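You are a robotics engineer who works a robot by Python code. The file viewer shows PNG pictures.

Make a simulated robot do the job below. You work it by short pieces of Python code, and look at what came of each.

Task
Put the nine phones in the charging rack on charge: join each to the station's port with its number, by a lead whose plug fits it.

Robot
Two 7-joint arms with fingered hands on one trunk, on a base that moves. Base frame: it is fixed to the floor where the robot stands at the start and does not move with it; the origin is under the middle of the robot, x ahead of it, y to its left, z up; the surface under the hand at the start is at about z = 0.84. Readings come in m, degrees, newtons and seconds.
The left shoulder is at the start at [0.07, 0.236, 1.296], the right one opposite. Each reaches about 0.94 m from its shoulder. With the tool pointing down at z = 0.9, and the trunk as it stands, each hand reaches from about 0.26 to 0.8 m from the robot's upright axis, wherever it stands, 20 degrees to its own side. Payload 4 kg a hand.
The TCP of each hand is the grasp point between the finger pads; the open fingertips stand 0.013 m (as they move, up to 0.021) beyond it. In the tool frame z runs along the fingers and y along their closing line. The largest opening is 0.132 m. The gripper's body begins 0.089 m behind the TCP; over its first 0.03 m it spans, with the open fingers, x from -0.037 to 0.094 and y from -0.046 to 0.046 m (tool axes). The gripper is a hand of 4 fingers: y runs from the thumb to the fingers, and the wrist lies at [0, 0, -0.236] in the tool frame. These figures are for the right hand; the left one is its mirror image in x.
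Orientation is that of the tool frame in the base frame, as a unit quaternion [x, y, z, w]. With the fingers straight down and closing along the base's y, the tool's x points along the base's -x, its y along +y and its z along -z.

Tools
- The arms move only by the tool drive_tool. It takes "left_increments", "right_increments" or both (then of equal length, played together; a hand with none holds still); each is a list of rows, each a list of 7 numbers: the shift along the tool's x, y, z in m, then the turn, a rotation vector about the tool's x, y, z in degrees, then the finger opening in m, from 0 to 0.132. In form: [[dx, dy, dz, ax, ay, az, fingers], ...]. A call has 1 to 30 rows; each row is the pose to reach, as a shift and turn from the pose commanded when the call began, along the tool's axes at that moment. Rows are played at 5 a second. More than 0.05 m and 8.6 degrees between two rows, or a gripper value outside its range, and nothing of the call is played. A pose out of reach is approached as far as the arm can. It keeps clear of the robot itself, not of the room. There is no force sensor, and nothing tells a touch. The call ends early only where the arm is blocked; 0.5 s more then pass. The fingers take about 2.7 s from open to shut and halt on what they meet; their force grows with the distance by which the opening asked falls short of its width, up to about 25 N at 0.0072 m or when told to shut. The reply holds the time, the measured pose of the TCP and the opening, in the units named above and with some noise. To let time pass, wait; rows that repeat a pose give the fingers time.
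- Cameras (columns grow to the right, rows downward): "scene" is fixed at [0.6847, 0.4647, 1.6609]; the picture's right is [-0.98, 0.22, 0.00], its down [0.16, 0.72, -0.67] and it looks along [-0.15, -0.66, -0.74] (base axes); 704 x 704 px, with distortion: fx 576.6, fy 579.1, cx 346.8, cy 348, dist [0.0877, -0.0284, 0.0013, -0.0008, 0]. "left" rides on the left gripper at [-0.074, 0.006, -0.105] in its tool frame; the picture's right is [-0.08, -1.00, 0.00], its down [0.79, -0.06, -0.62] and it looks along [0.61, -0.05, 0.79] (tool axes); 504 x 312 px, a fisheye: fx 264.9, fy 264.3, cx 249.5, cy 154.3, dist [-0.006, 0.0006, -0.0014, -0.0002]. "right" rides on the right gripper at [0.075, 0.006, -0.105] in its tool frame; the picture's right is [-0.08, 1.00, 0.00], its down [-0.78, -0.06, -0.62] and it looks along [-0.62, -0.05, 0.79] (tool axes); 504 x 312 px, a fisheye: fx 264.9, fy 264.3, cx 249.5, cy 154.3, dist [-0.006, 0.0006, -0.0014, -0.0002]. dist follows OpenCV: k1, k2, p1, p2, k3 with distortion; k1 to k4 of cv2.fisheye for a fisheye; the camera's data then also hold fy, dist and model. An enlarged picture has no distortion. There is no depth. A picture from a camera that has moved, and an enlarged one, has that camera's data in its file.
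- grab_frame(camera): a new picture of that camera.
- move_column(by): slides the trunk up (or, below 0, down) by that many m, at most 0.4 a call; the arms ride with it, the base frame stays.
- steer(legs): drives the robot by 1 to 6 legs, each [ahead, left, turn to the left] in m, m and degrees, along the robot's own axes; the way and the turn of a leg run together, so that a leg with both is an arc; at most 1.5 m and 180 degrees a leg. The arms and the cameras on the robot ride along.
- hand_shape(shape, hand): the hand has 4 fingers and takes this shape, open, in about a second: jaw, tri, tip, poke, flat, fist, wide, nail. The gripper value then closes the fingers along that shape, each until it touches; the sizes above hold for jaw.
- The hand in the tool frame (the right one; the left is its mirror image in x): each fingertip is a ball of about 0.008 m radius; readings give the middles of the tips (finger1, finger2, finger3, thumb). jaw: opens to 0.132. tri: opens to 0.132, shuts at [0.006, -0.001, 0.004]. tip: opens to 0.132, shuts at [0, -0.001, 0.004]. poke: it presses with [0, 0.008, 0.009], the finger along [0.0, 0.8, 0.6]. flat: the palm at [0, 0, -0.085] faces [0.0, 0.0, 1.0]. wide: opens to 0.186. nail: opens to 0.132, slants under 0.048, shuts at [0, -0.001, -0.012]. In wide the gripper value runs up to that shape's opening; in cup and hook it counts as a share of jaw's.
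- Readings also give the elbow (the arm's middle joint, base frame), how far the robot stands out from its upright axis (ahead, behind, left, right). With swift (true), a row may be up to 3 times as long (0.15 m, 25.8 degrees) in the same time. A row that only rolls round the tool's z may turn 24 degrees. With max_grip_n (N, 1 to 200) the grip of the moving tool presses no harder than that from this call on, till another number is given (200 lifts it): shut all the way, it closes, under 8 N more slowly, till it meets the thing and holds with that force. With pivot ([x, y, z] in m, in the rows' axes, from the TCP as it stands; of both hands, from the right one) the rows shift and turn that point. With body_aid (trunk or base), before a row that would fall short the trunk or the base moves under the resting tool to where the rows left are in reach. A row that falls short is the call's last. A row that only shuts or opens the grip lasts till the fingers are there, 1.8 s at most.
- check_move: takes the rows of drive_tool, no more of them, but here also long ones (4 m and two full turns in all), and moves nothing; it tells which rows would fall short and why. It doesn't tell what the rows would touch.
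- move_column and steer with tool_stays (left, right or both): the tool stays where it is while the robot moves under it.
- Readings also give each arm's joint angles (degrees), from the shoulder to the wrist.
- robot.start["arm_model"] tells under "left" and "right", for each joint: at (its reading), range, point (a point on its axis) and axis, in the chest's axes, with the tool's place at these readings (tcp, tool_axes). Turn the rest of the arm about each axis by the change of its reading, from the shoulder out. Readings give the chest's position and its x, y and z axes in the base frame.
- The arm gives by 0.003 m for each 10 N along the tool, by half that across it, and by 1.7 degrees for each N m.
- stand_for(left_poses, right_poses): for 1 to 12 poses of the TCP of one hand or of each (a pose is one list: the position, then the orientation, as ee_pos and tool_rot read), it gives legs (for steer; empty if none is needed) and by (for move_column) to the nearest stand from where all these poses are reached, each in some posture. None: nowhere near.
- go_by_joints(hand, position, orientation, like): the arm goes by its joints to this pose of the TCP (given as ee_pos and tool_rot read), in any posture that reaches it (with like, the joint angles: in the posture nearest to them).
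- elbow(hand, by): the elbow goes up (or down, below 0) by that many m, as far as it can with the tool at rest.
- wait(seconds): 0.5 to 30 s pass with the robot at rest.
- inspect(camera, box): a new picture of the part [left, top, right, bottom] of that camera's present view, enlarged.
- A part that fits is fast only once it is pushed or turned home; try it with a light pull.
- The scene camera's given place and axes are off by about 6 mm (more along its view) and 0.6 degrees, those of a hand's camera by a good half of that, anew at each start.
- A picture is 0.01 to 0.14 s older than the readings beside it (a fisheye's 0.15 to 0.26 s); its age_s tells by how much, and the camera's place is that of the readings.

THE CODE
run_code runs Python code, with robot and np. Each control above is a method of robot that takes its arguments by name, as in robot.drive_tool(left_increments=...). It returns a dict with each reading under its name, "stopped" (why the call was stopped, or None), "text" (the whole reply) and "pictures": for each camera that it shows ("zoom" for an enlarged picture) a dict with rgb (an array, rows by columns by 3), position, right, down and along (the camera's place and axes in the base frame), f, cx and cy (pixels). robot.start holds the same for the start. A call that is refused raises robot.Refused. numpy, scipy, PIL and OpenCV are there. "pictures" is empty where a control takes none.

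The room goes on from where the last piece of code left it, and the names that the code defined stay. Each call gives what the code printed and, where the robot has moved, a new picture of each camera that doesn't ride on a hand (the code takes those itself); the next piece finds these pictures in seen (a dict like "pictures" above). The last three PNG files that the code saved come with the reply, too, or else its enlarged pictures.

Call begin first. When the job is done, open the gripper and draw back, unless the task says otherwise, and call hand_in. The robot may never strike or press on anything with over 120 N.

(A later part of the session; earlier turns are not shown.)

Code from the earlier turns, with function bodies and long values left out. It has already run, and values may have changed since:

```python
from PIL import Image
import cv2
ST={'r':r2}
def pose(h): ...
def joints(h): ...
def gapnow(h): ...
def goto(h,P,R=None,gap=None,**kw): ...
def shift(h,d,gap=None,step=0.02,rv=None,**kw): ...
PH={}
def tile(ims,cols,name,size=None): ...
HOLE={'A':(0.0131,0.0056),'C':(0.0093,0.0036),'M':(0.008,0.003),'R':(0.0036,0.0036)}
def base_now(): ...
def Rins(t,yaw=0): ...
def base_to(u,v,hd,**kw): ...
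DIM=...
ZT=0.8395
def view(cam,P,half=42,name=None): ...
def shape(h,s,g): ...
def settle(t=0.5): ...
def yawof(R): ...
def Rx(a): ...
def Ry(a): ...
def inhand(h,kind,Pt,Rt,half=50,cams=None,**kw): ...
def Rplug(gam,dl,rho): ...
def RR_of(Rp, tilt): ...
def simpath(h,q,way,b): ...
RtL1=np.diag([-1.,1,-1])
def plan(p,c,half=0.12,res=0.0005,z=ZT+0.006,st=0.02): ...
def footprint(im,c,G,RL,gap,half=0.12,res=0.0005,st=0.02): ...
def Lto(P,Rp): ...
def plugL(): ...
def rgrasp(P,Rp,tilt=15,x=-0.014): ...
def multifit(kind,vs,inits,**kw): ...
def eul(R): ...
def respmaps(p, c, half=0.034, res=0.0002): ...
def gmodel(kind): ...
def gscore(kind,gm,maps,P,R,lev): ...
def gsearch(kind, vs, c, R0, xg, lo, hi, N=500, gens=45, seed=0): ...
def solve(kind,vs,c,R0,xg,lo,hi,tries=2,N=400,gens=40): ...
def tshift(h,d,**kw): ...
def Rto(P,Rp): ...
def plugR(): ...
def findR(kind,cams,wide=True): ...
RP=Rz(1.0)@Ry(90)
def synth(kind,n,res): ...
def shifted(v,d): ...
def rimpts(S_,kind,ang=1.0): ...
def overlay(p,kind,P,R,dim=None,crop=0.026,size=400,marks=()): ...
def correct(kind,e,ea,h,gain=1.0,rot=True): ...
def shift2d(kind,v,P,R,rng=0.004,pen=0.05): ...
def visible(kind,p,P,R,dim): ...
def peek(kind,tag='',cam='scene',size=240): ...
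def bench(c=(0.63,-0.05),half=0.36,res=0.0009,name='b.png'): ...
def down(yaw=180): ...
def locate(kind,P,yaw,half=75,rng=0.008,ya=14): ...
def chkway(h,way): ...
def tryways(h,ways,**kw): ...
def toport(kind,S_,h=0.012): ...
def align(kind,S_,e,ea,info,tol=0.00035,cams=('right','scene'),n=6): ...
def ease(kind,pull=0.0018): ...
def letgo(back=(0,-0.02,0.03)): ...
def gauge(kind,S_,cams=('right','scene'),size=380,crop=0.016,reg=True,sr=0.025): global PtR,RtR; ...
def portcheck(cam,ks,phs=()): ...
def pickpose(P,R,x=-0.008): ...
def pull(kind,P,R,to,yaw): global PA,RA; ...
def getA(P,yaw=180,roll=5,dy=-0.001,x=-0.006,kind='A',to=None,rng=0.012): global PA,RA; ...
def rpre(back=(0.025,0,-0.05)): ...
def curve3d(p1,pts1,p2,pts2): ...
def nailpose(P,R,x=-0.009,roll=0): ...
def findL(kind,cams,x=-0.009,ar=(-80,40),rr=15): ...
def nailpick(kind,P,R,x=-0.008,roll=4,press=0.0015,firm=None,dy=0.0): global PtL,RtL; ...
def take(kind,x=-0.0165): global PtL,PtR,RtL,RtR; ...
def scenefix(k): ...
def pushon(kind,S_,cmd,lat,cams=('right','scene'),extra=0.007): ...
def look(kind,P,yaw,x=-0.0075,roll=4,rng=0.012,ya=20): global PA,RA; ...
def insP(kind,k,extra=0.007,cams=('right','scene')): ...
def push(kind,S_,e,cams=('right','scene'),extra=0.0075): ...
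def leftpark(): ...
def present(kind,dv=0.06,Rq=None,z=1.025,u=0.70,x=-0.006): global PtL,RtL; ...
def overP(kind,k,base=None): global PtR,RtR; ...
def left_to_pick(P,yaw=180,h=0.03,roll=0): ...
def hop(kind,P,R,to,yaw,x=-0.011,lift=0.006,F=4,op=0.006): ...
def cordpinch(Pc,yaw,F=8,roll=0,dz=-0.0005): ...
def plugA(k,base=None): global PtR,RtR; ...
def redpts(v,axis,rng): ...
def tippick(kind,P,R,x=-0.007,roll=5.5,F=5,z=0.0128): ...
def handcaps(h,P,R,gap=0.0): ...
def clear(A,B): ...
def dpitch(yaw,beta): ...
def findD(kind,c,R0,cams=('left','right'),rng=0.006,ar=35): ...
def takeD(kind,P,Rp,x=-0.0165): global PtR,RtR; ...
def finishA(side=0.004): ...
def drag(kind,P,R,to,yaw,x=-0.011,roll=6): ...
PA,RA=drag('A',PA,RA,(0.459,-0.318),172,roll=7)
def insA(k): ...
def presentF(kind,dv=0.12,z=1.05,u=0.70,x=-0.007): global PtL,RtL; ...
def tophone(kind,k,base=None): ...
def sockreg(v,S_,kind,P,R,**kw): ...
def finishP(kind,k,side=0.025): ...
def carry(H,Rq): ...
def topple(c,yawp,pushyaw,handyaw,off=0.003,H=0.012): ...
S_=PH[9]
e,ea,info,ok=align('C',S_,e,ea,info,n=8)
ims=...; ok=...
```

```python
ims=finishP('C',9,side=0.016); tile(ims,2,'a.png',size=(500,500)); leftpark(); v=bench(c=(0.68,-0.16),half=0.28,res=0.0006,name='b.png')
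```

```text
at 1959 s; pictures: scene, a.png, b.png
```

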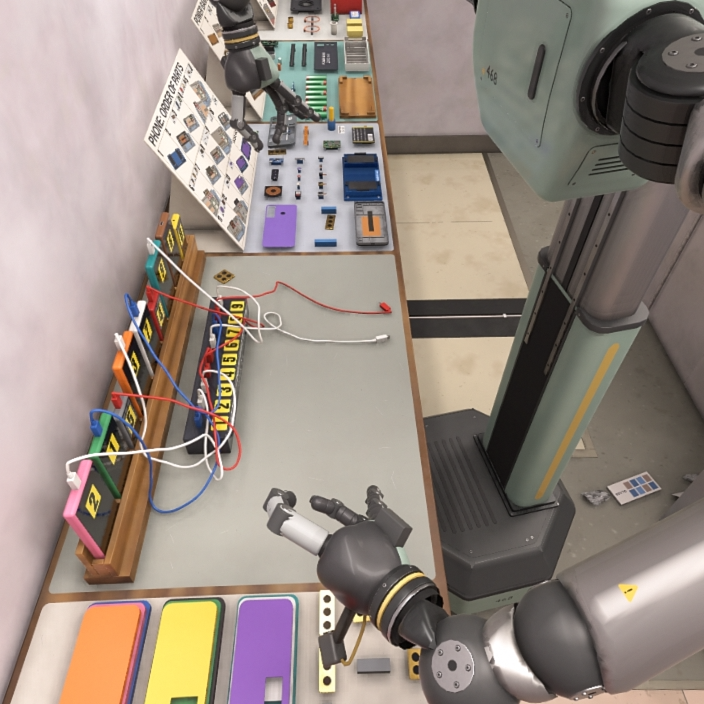

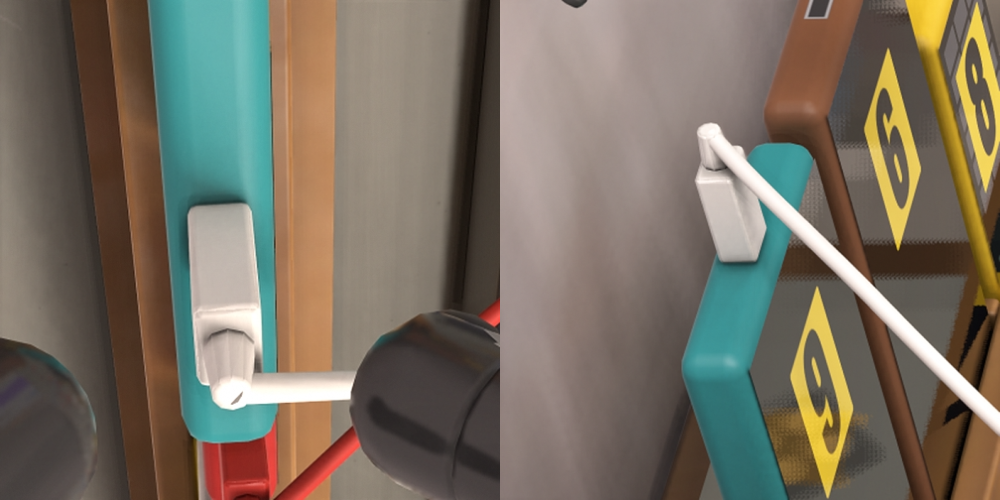

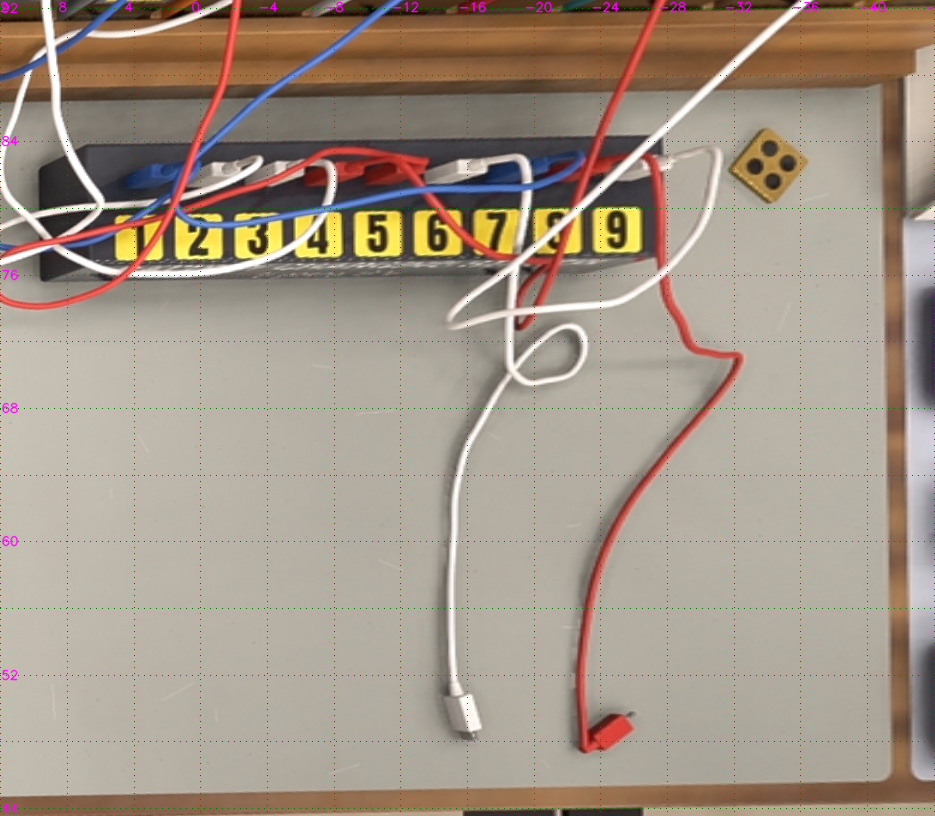

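```python
base_to(0.2,-0.25,12); shape('left','tip',0.0)
print(left_to_pick(np.array([0.495,-0.15,ZT+0.004]),107,h=0.06,roll=0),joints('left')); settle()
b=view('left',np.array([0.495,-0.155,ZT]),100); im=plan(b,(0.50,-0.16),0.04,0.0002,z=ZT+0.012,st=0.02); Image.fromarray(im).save('c.png')
topple((0.4955,-0.1555),197,107,107,off=0.001)
b=view('scene',np.array([0.495,-0.15,ZT+0.005]),40); Image.fromarray(b['rgb']).save('b.png')
shape('left','nail',0.02); goto('left',np.array([0.492,-0.146,0.90]),down(185))
info=look('C',[0.484,-0.148,ZT+0.004],188,x=-0.007,roll=2,rng=0.012,ya=30); print(info and info['inl'])
```

```text
True [  82.3    6.7 -119.3  116.7  -66.   -20.2   21.4]
loc [ 0.4867 -0.1352  0.8434] 174.2 21.3 121 0.75
[  77.    12.9 -115.   118.2  -68.9  -25.2   98.3]
0.75
at 1987 s; pictures: scene, c.png, b.png, a.png
```

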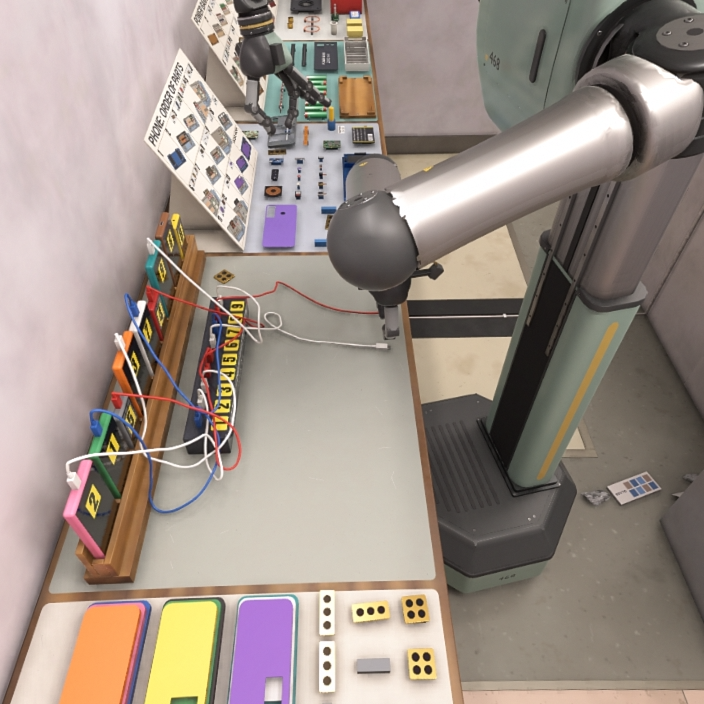

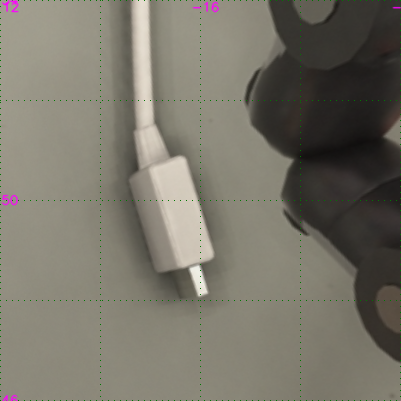

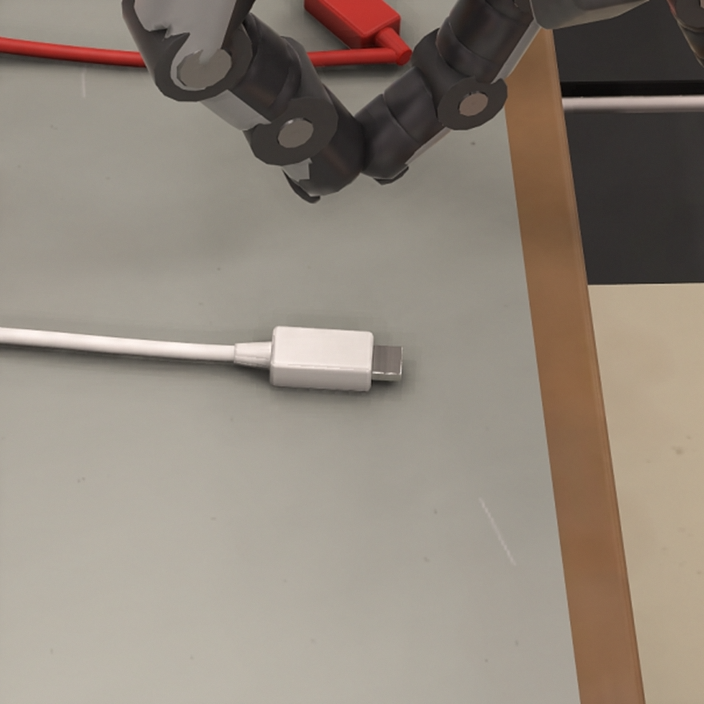

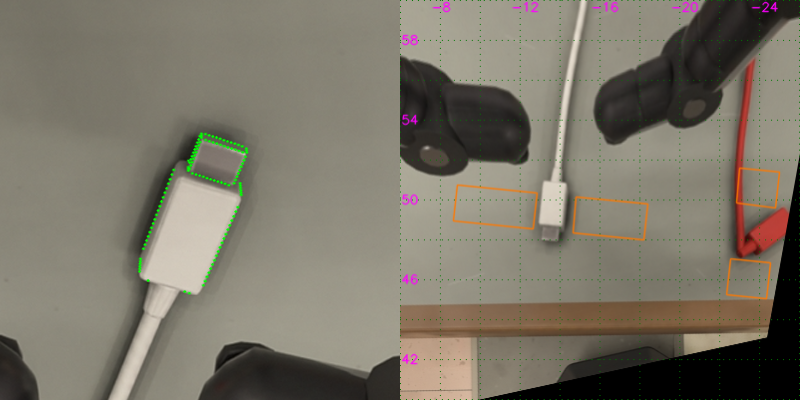

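```python
ims,info=nailpick('C',PA,RA,x=-0.007,roll=4,dy=-0.001,firm=0)
if gapnow('left')>0.003 and info['inl']>0.6:
    ims2=present('C',dv=0.10,z=1.04,u=0.67,x=-0.007); print(ST['pres']); ims+=ims2
tile(ims,4,'b.png')
```

```text
pick gap 0.0058 0.0058 0.0058 dz [ 0.0005 -0.0017  0.0002] seen [-0.   0.4  0. ]
in left [-7.  -1.9 -5.6] [-4.7 -2.6  0.1] score 10.0 72 0.92 gap 0.0058
in left [-7.9 -2.1 -4.7] [ 13.6 -65.4 -15. ] score 14.7 171 0.9 gap 0.0048
in left [-2.4 -0.4 -2.4] [-11.8  51.2 -20.3] score 5.3 164 0.44 gap 0.0
[  61.8   40.6 -118.8   89.7   36.5   42.4  -67.1] [  86.6   64.7 -122.1  120.4   -0.1   12.5 -165.1]
False
at 2014 s; pictures: scene, b.png
```

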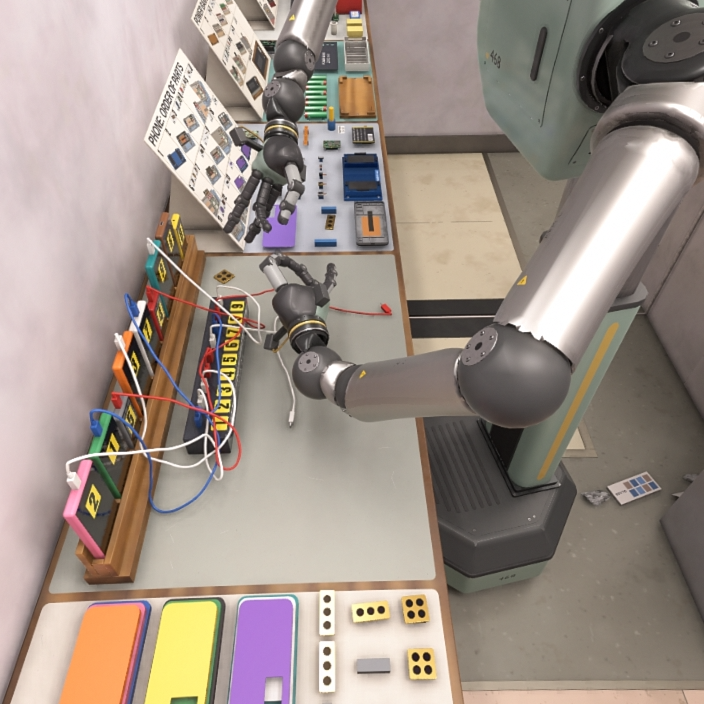

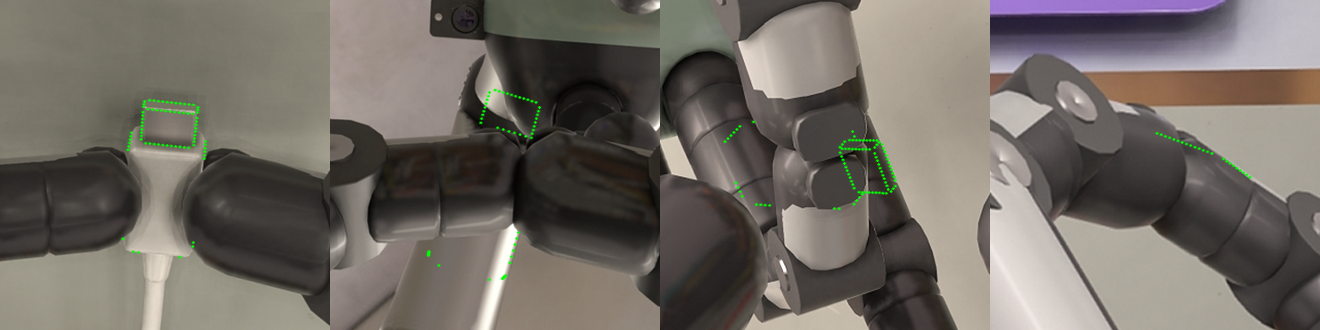

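```python
tshift('right',[0.01,0,-0.03]); print(tryways('right',[[([0.70,-0.32,1.11],Rins(20,80)),([0.69,-0.42,1.12],Rins(15,40))]],step=0.035,astep=7.5))
shift('left',[-0.03,0.08,0.04],step=0.03); leftpark(); v=bench(c=(0.68,-0.10),half=0.28,res=0.0006,name='b.png')
c=view('scene',np.array([0.66,0.0,ZT]),50); Image.fromarray(c['rgb']).save('a.png')
```

```text
True
at 2023 s; pictures: scene, b.png, a.png
```

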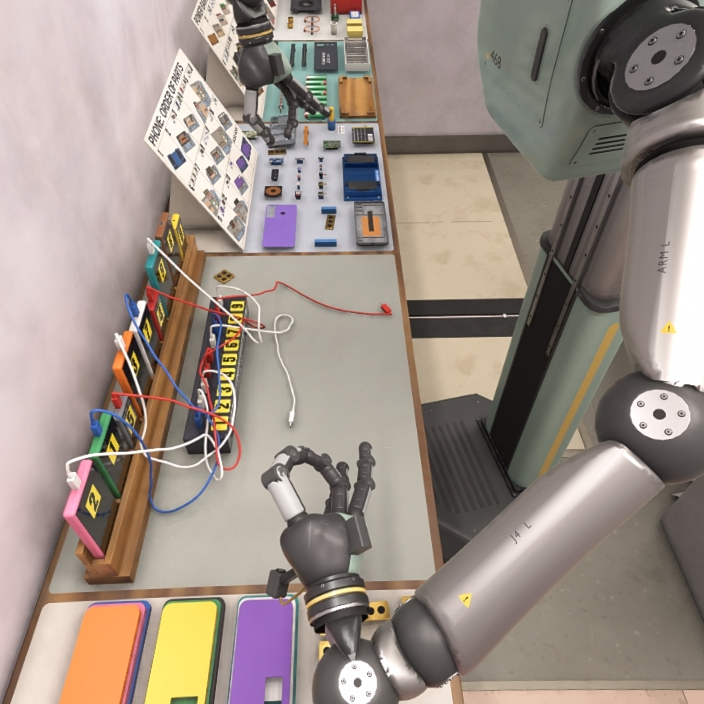

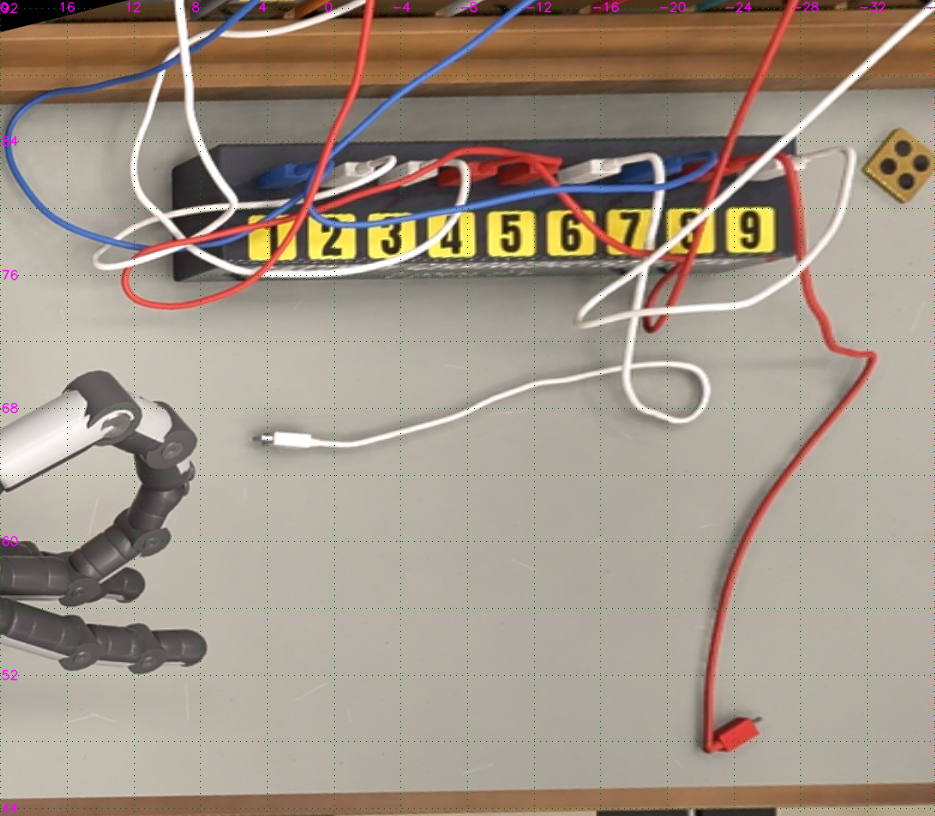

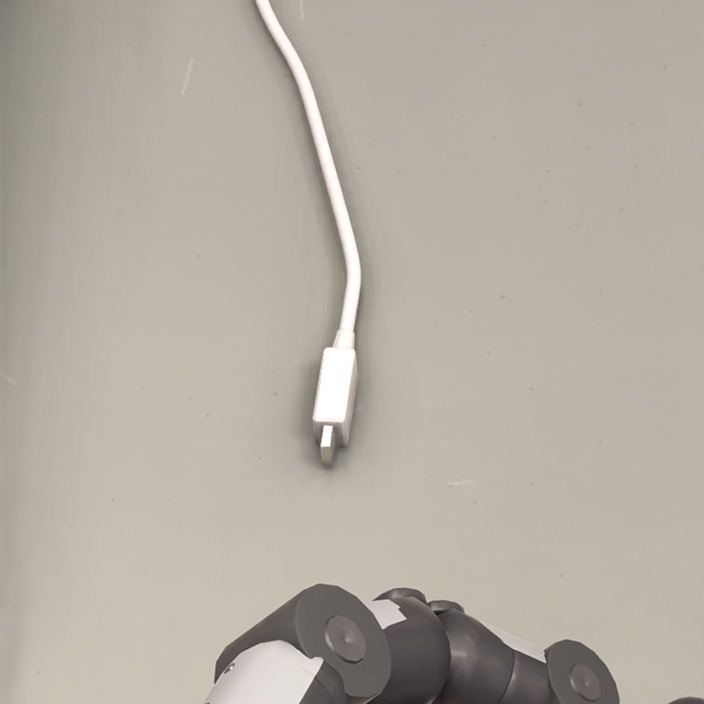

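```python
base_to(0.2,-0.18,12); shape('left','tip',0.0)
print(left_to_pick(np.array([0.661,0.027,ZT+0.004]),178,h=0.06,roll=0),joints('left')); settle()
b=view('left',np.array([0.661,0.027,ZT]),100); im=plan(b,(0.66,0.02),0.04,0.0002,z=ZT+0.012,st=0.02); Image.fromarray(im).save('a.png')
```

```text
True [  85.9   20.7 -117.1   91.8  -61.7   -5.    56.9]
at 2041 s; pictures: scene, a.png
```

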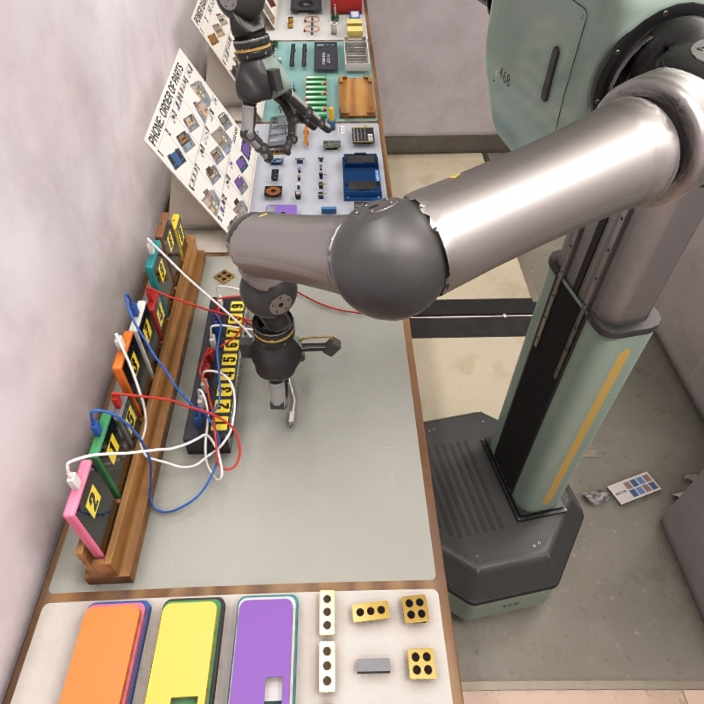

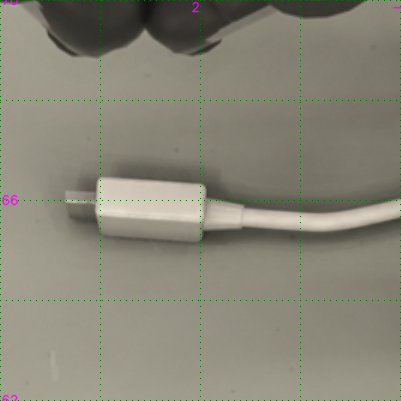

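```python
topple((0.660,0.030),87,357,177,off=0.001)
b=view('scene',np.array([0.665,0.02,ZT+0.005]),40); Image.fromarray(b['rgb']).save('b.png')
shape('left','nail',0.02); goto('left',np.array([0.668,0.033,0.90]),down(85))
info=look('C',[0.675,0.040,ZT+0.004],82,x=-0.007,roll=2,rng=0.014,ya=30); print(info and info['inl'])
```

```text
loc [0.6731 0.0391 0.8433] 85.0 19.3 119 0.82
[  88.8   17.4 -124.8   89.1  -55.7    0.8  -38.2]
0.82
at 2054 s; pictures: scene, b.png, a.png
```

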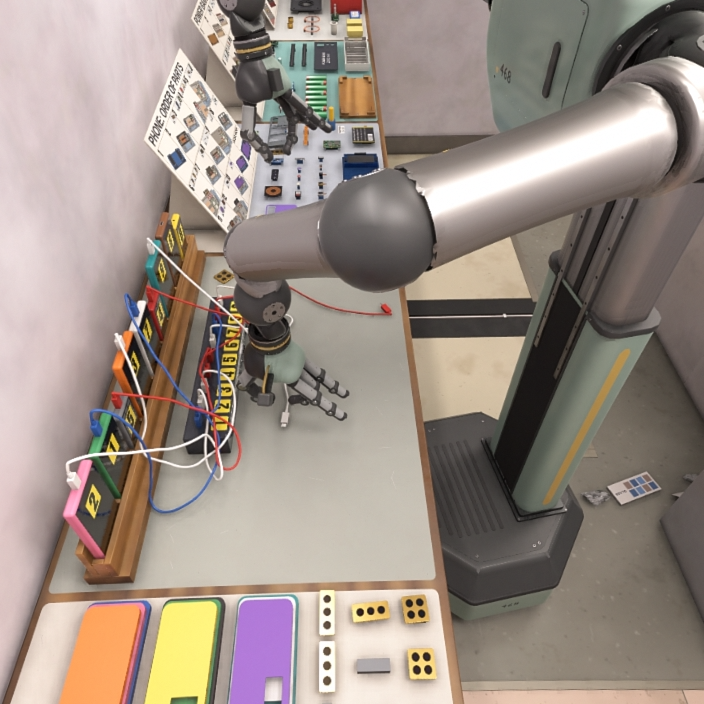

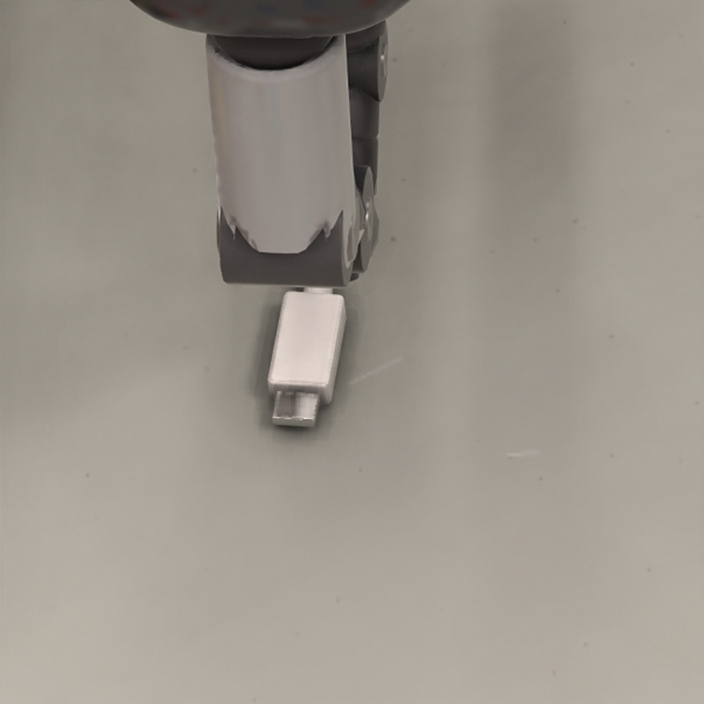

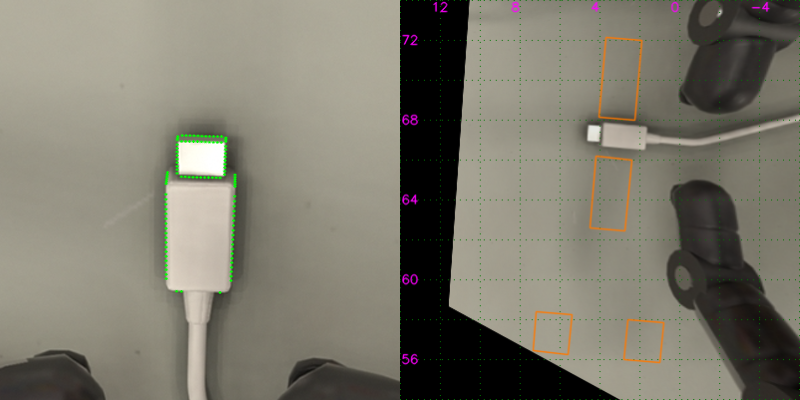

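```python
ims,info=nailpick('C',PA,RA,x=-0.0075,roll=2,dy=-0.001,firm=0)
if gapnow('left')>0.003 and info['inl']>0.6:
    H=np.array([0.665,base_now()[1]+0.15,1.005]); ok=carry(H,Rplug(50,40,70)); print(ok,gapnow('left'))
    if ok and gapnow('left')>0.002 and rpre():
        PtL,RtL,ims2,info=findL('C',['left','right','scene'],x=-0.0075,ar=(-70,40)); ims+=ims2; print(joints('right'))
tile(ims,4,'b.png')
```

```text
pick gap 0.0057 0.0054 0.0054 dz [ 0.0013 -0.0002  0.0015] seen [ 0.2 -1.2  0. ]
in left [-8.2 -3.5 -1.3] [ 0.8 -0.6 -0.7] score 12.1 90 0.77 gap 0.0054
True 0.005
in left [-8.9 -3.2 -1.9] [ 0.6 -2.9  0.1] score 30.6 176 0.85 gap 0.005
[  97.3   30.5 -118.1  130.8  -34.2  -43.  -118.8]
at 2071 s; pictures: scene, b.png
```

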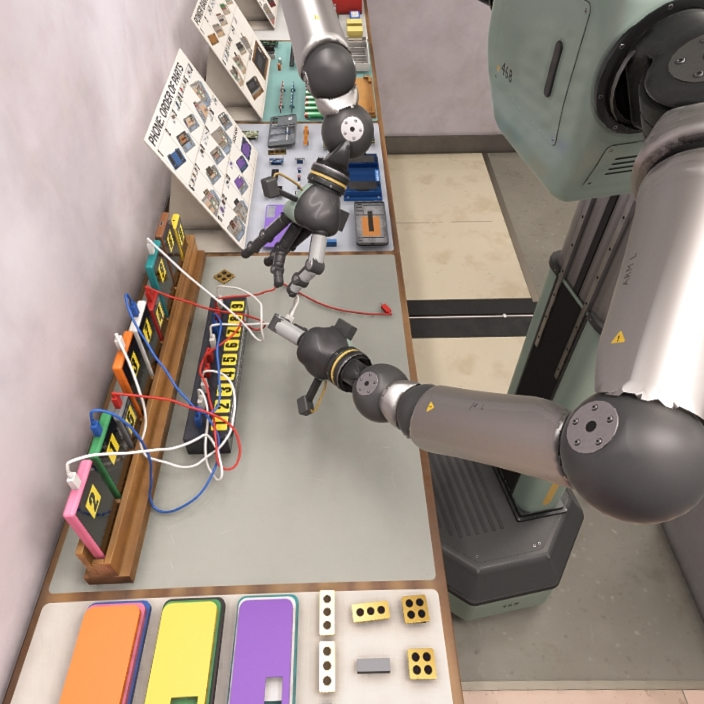

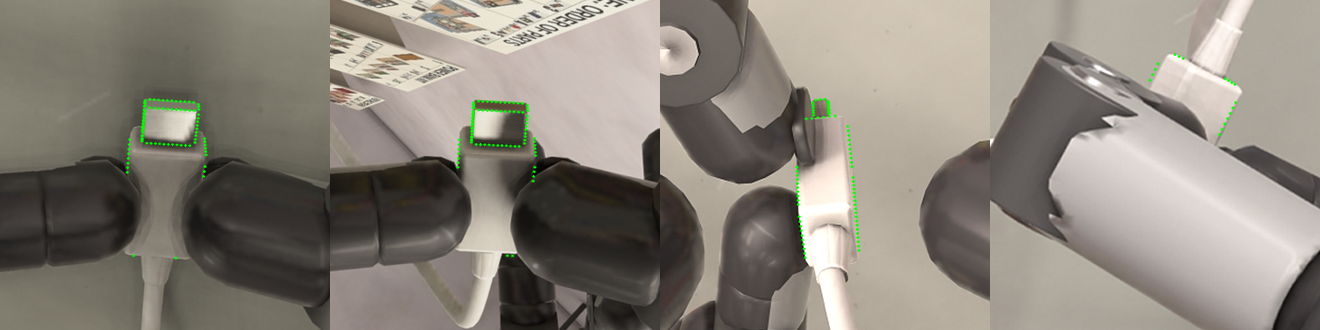

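```python
ST['floor']=None; ims=take('C',-0.0172); print(ST['took'])
if ST['took']:
    shift('left',[-0.04,0.10,0.04],step=0.035); P,Rp=plugR()
    print(tryways('right',[[Rto([0.69,-0.08,1.03],Rplug(26,62,35)),Rto([0.72,-0.17,1.03],RP)]],step=0.025,astep=7))
    base_to(0.222,-0.26,13)
    print(tryways('right',[[Rto([0.82,-0.275,1.055],RP)]],step=0.02))
tile(ims,4,'a.png'); c=view('scene',np.array([0.78,-0.2,0.96]),85); Image.fromarray(c['rgb']).save('b.png')
```

```text
take err [-1.8 -0.1 -0.3]
right gap 0.0025 0.0019
in right [ 4.4 -0.1 21.8] [ 2.1 -3.5 -0.6] score 32.2 243 0.82 [[0.4, -0.1, -0.1], [0.0, 0.1, 0.4], [-0.6, -0.0, -0.1]]
True
True
True
at 2091 s; pictures: scene, a.png, b.png
```

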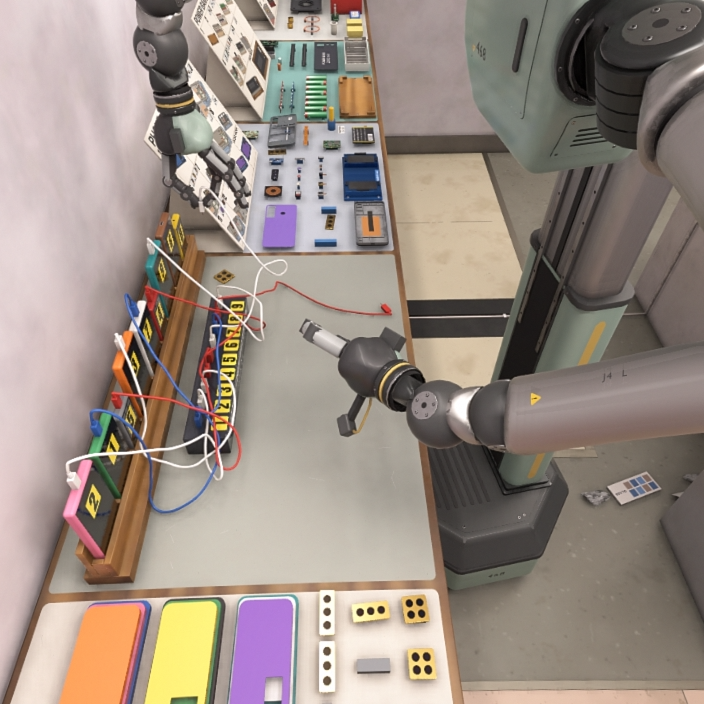

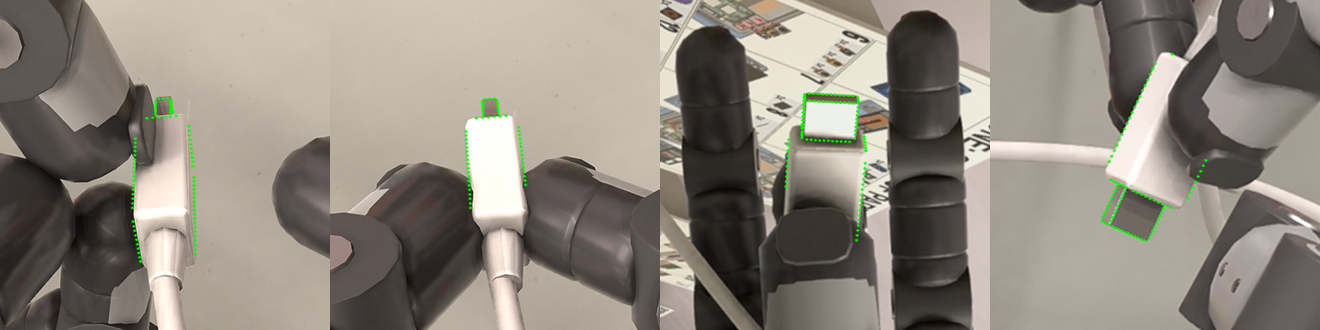

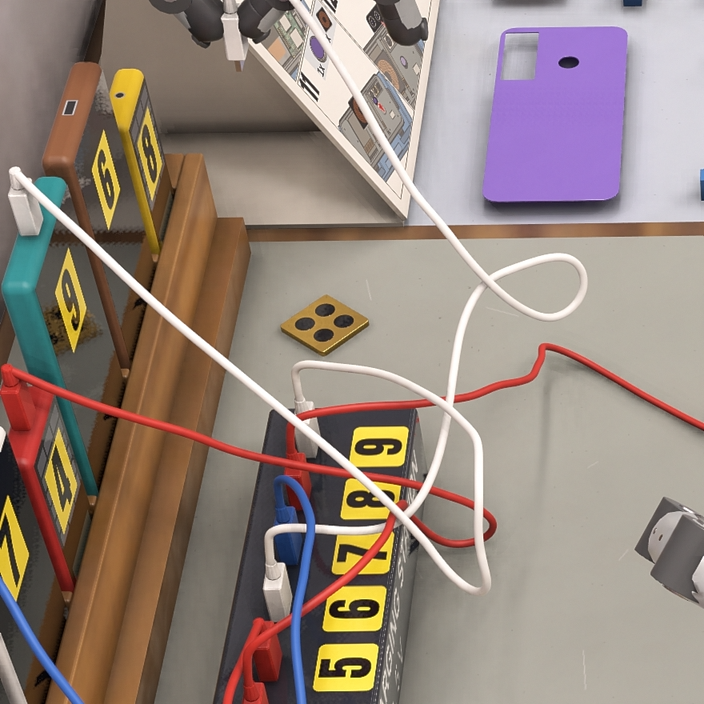

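```python
S_=PH[6]; print(tryways('right',[[Rto([0.86,S_[1],1.068],RP),Rto(S_+[0,0,0.04],RP),Rto(S_+[0,0,0.032],RP)]],step=0.015))
PtR,RtR,im,info=findR('C',['right','scene'],wide=False); print(joints('right')); ims=[cv2.resize(i,(260,260)) for i in im]
goto('right',*Rto(S_+[0,0,DIM['C'][3]+0.008],RP),step=0.012); ST['floor']=S_[2]
e,ea,info=gauge('C',S_,size=260); ims+=list(ST['ims'])
e,ea,info,ok=align('C',S_,e,ea,info,n=8); ims+=[cv2.resize(i,(260,260)) for i in ST['ims']]; print(ok)
if ok:
    ok,im2=push('C',S_,e,extra=0.007); ims+=im2; print(ok)
tile(ims,6,'a.png')
```

```text
True
in right [ 2.7 -3.4 20.6] [ 1.4 -6.6 -1.3] score 17.0 104 0.87 [[0.8, 0.4, 0.2], [0.1, -0.0, 0.1]]
[  99.7   21.2 -112.9   62.6  -71.4   24.5  -38.1]
tip [-1.32 -0.48  6.84] ang [ 1.1  0.7 -0.2] inl 0.89 miss 0.19 r:0.91/0.76/[ 1.  -0.2]
tip [ 0.04 -0.36  2.85] ang [ 1.7  0.6 -0.2] inl 0.93 miss 0.12 r:0.85/0.47/[-0.6 -0.8]
tip [-0.21 -0.5   3.25] ang [ 0.4  0.1 -0.3] inl 0.89 miss 0.0 r:0.93/0.47/[-0.  -0.2]
tip [-0.2  -0.03  1.5 ] ang [ 0.4  0.1 -0.1] inl 0.91 miss 0.1 r:0.89/0.39/[-1.1 -0.6]
True
tip [ 0.18  0.12 -0.57] ang [ 1.2  0.6 -0.7] inl 0.83 miss 0.3 r:0.88/0.35/[ 0.9 -2.1]
tip [ 0.29  0.1  -0.72] ang [ 1.8  0.6 -1.5] inl 0.78 miss 0.4 r:0.91/0.30/[ 0.7 -0.5]
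not sure it entered; holding
False
at 2102 s; pictures: scene, a.png
```

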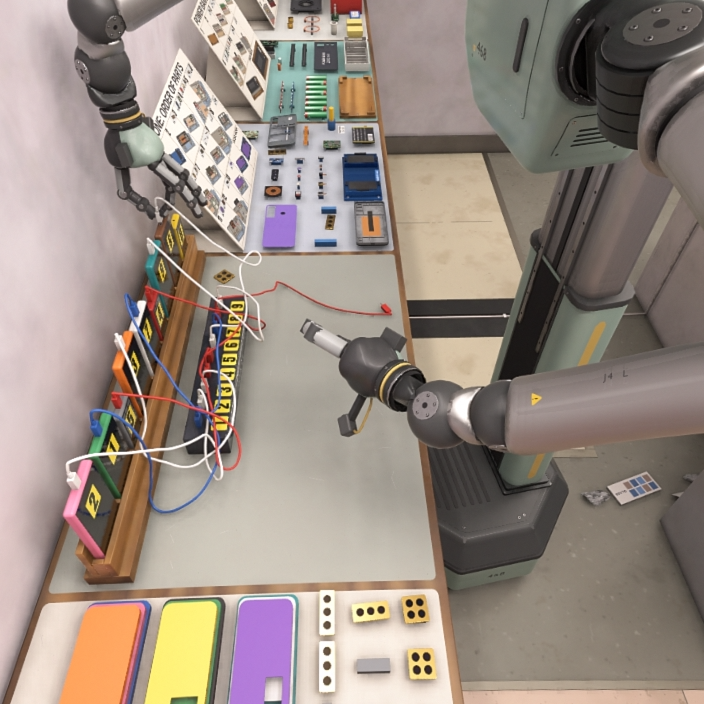

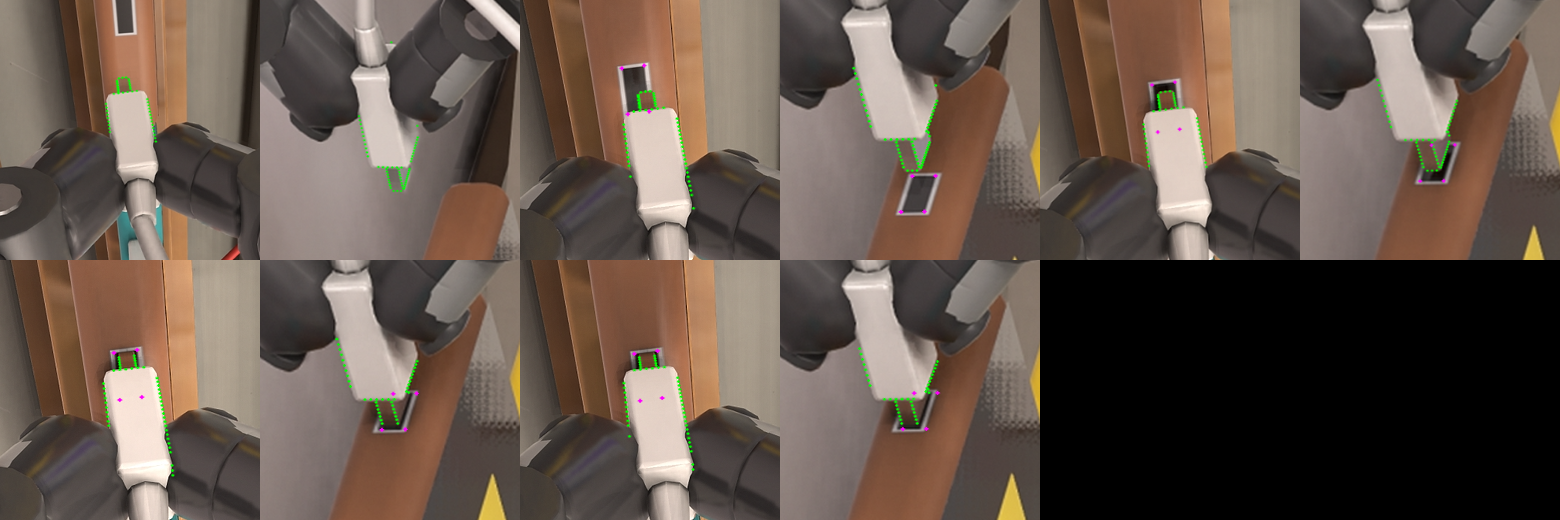

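```python
a=view('right',S_+[0,0,0.002],16); b=view('scene',S_+[0,0,0.002],10)
tile([a['rgb'],b['rgb']],2,'a.png',size=(700,700)); print(HOLE,ST['push'],gapnow('right'))
```

```text
{'A': (0.0128, 0.0056), 'C': (0.0093, 0.0036), 'M': (0.008, 0.003), 'R': (0.0036, 0.0036)} (np.float64(-0.0055000000000000005), array([ 0.0003, -0.0006,  0.    ])) 0.0022
at 2102 s; pictures: a.png
```

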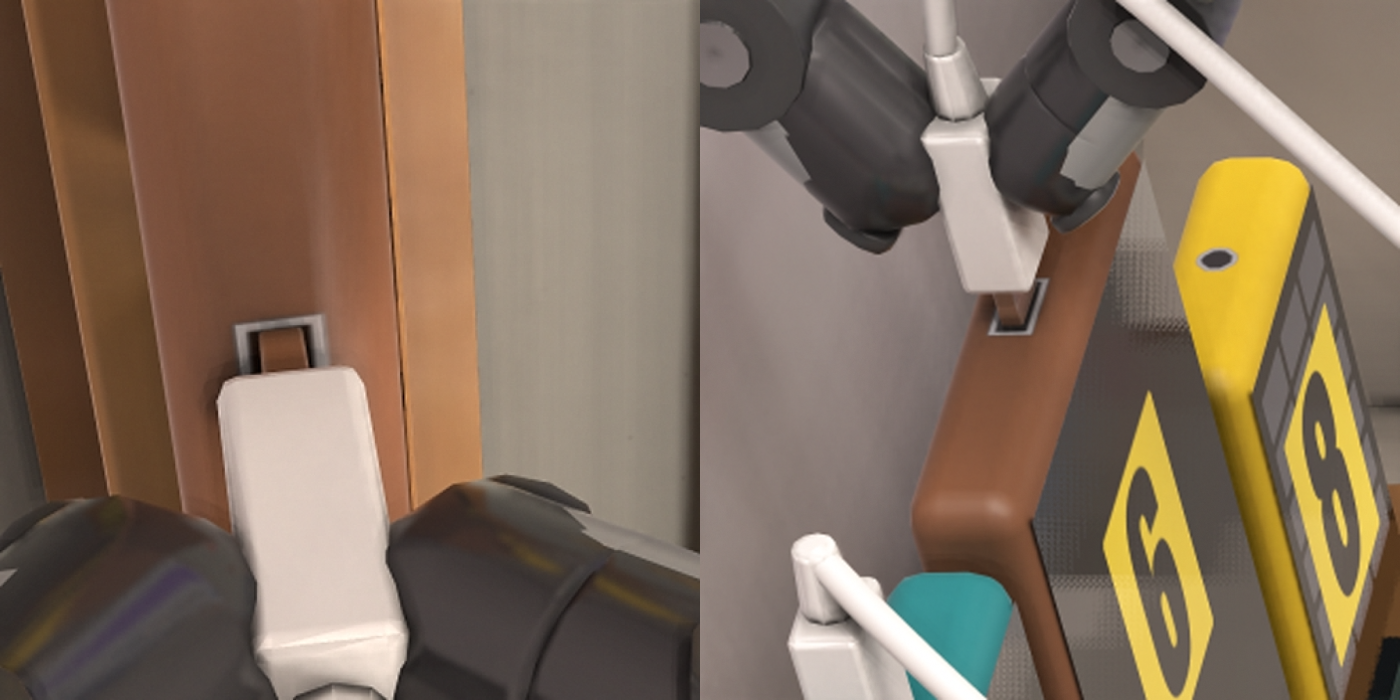

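```python
print(pose('right')[0],PtR)
shift('right',[0,0,0.0045],step=0.002); e,ea,info=gauge('C',S_,size=400); ims=list(ST['ims']); print(pose('right')[0],PtR)
a=view('right',S_+[0,0,0.002],16); b=view('scene',S_+[0,0,0.002],10)
tile([cv2.resize(i,(600,600)) for i in ims+[a['rgb'],b['rgb']]],2,'a.png')
```

```text
[ 0.9028 -0.2782  1.0506] [ 0.0033 -0.0024  0.0211]
tip [ 0.27 -0.14  0.24] ang [ 1.8 -0.1 -1.6] inl 0.87 miss 0.12 r:0.85/0.30/[1.  0.8]
[ 0.9023 -0.2791  1.0536] [ 0.0031 -0.0033  0.0209]
at 2104 s; pictures: scene, a.png
```

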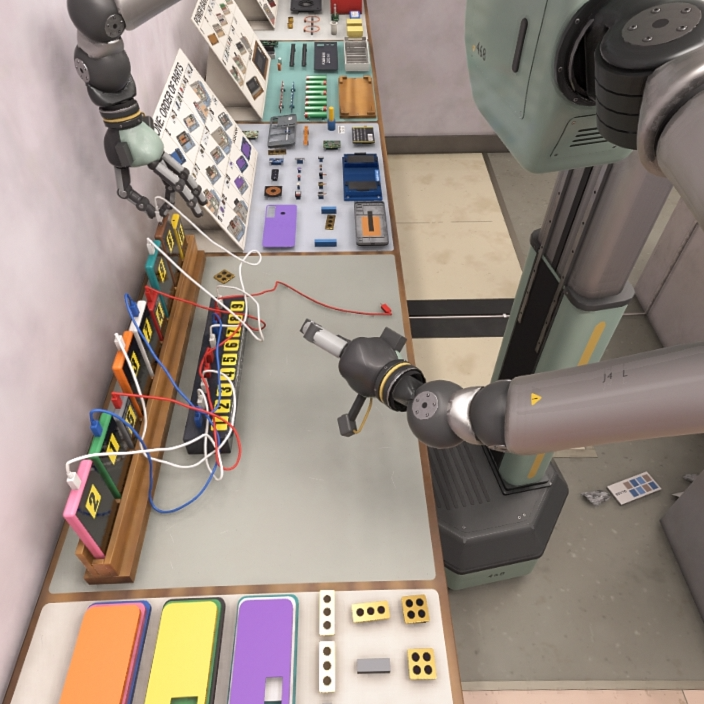

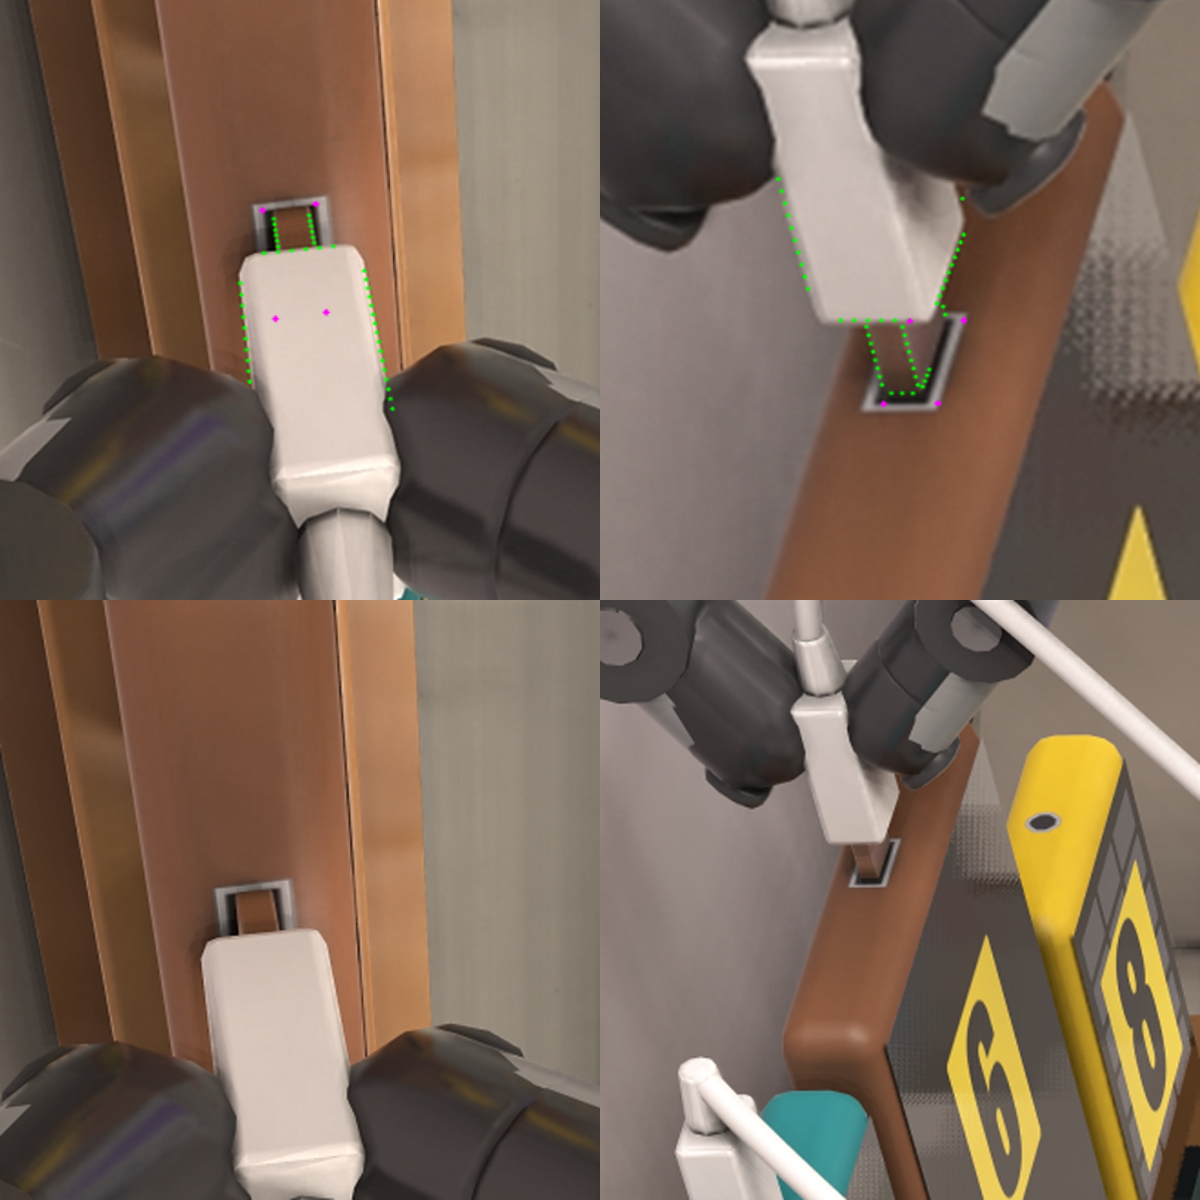

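```python
bias=np.array([0,0.00035,0])
shift('right',[0,0,0.002])
for i in range(7):
    e,ea,info=gauge('C',S_,size=400); e=e-bias
    if info['ok'] and np.abs(e[:2]).max()<0.00022 and np.abs(ea).max()<1.2 and e[2]<0.003: break
    correct('C',e,np.array(ea)*(0.8 if np.abs(ea).max()>0.9 else 0),0.0016,gain=0.8)
ims=list(ST['ims']); tile([cv2.resize(i,(600,600)) for i in ims],2,'a.png')
```

```text
tip [ 1.04 -0.12  2.42] ang [ 1.  -0.2 -0.4] inl 0.89 miss 0.1 r:0.90/0.42/[-0.5  0.4]
tip [ 0.24 -0.15  1.43] ang [ 0.1  0.  -0.1] inl 0.88 miss 0.31 r:0.84/0.37/[0.5 0.3]
tip [-0.21  0.28  2.03] ang [0.1 0.1 0.3] inl 0.88 miss 0.11 r:0.91/0.48/[ 0.8 -0.9]
at 2107 s; pictures: scene, a.png
```

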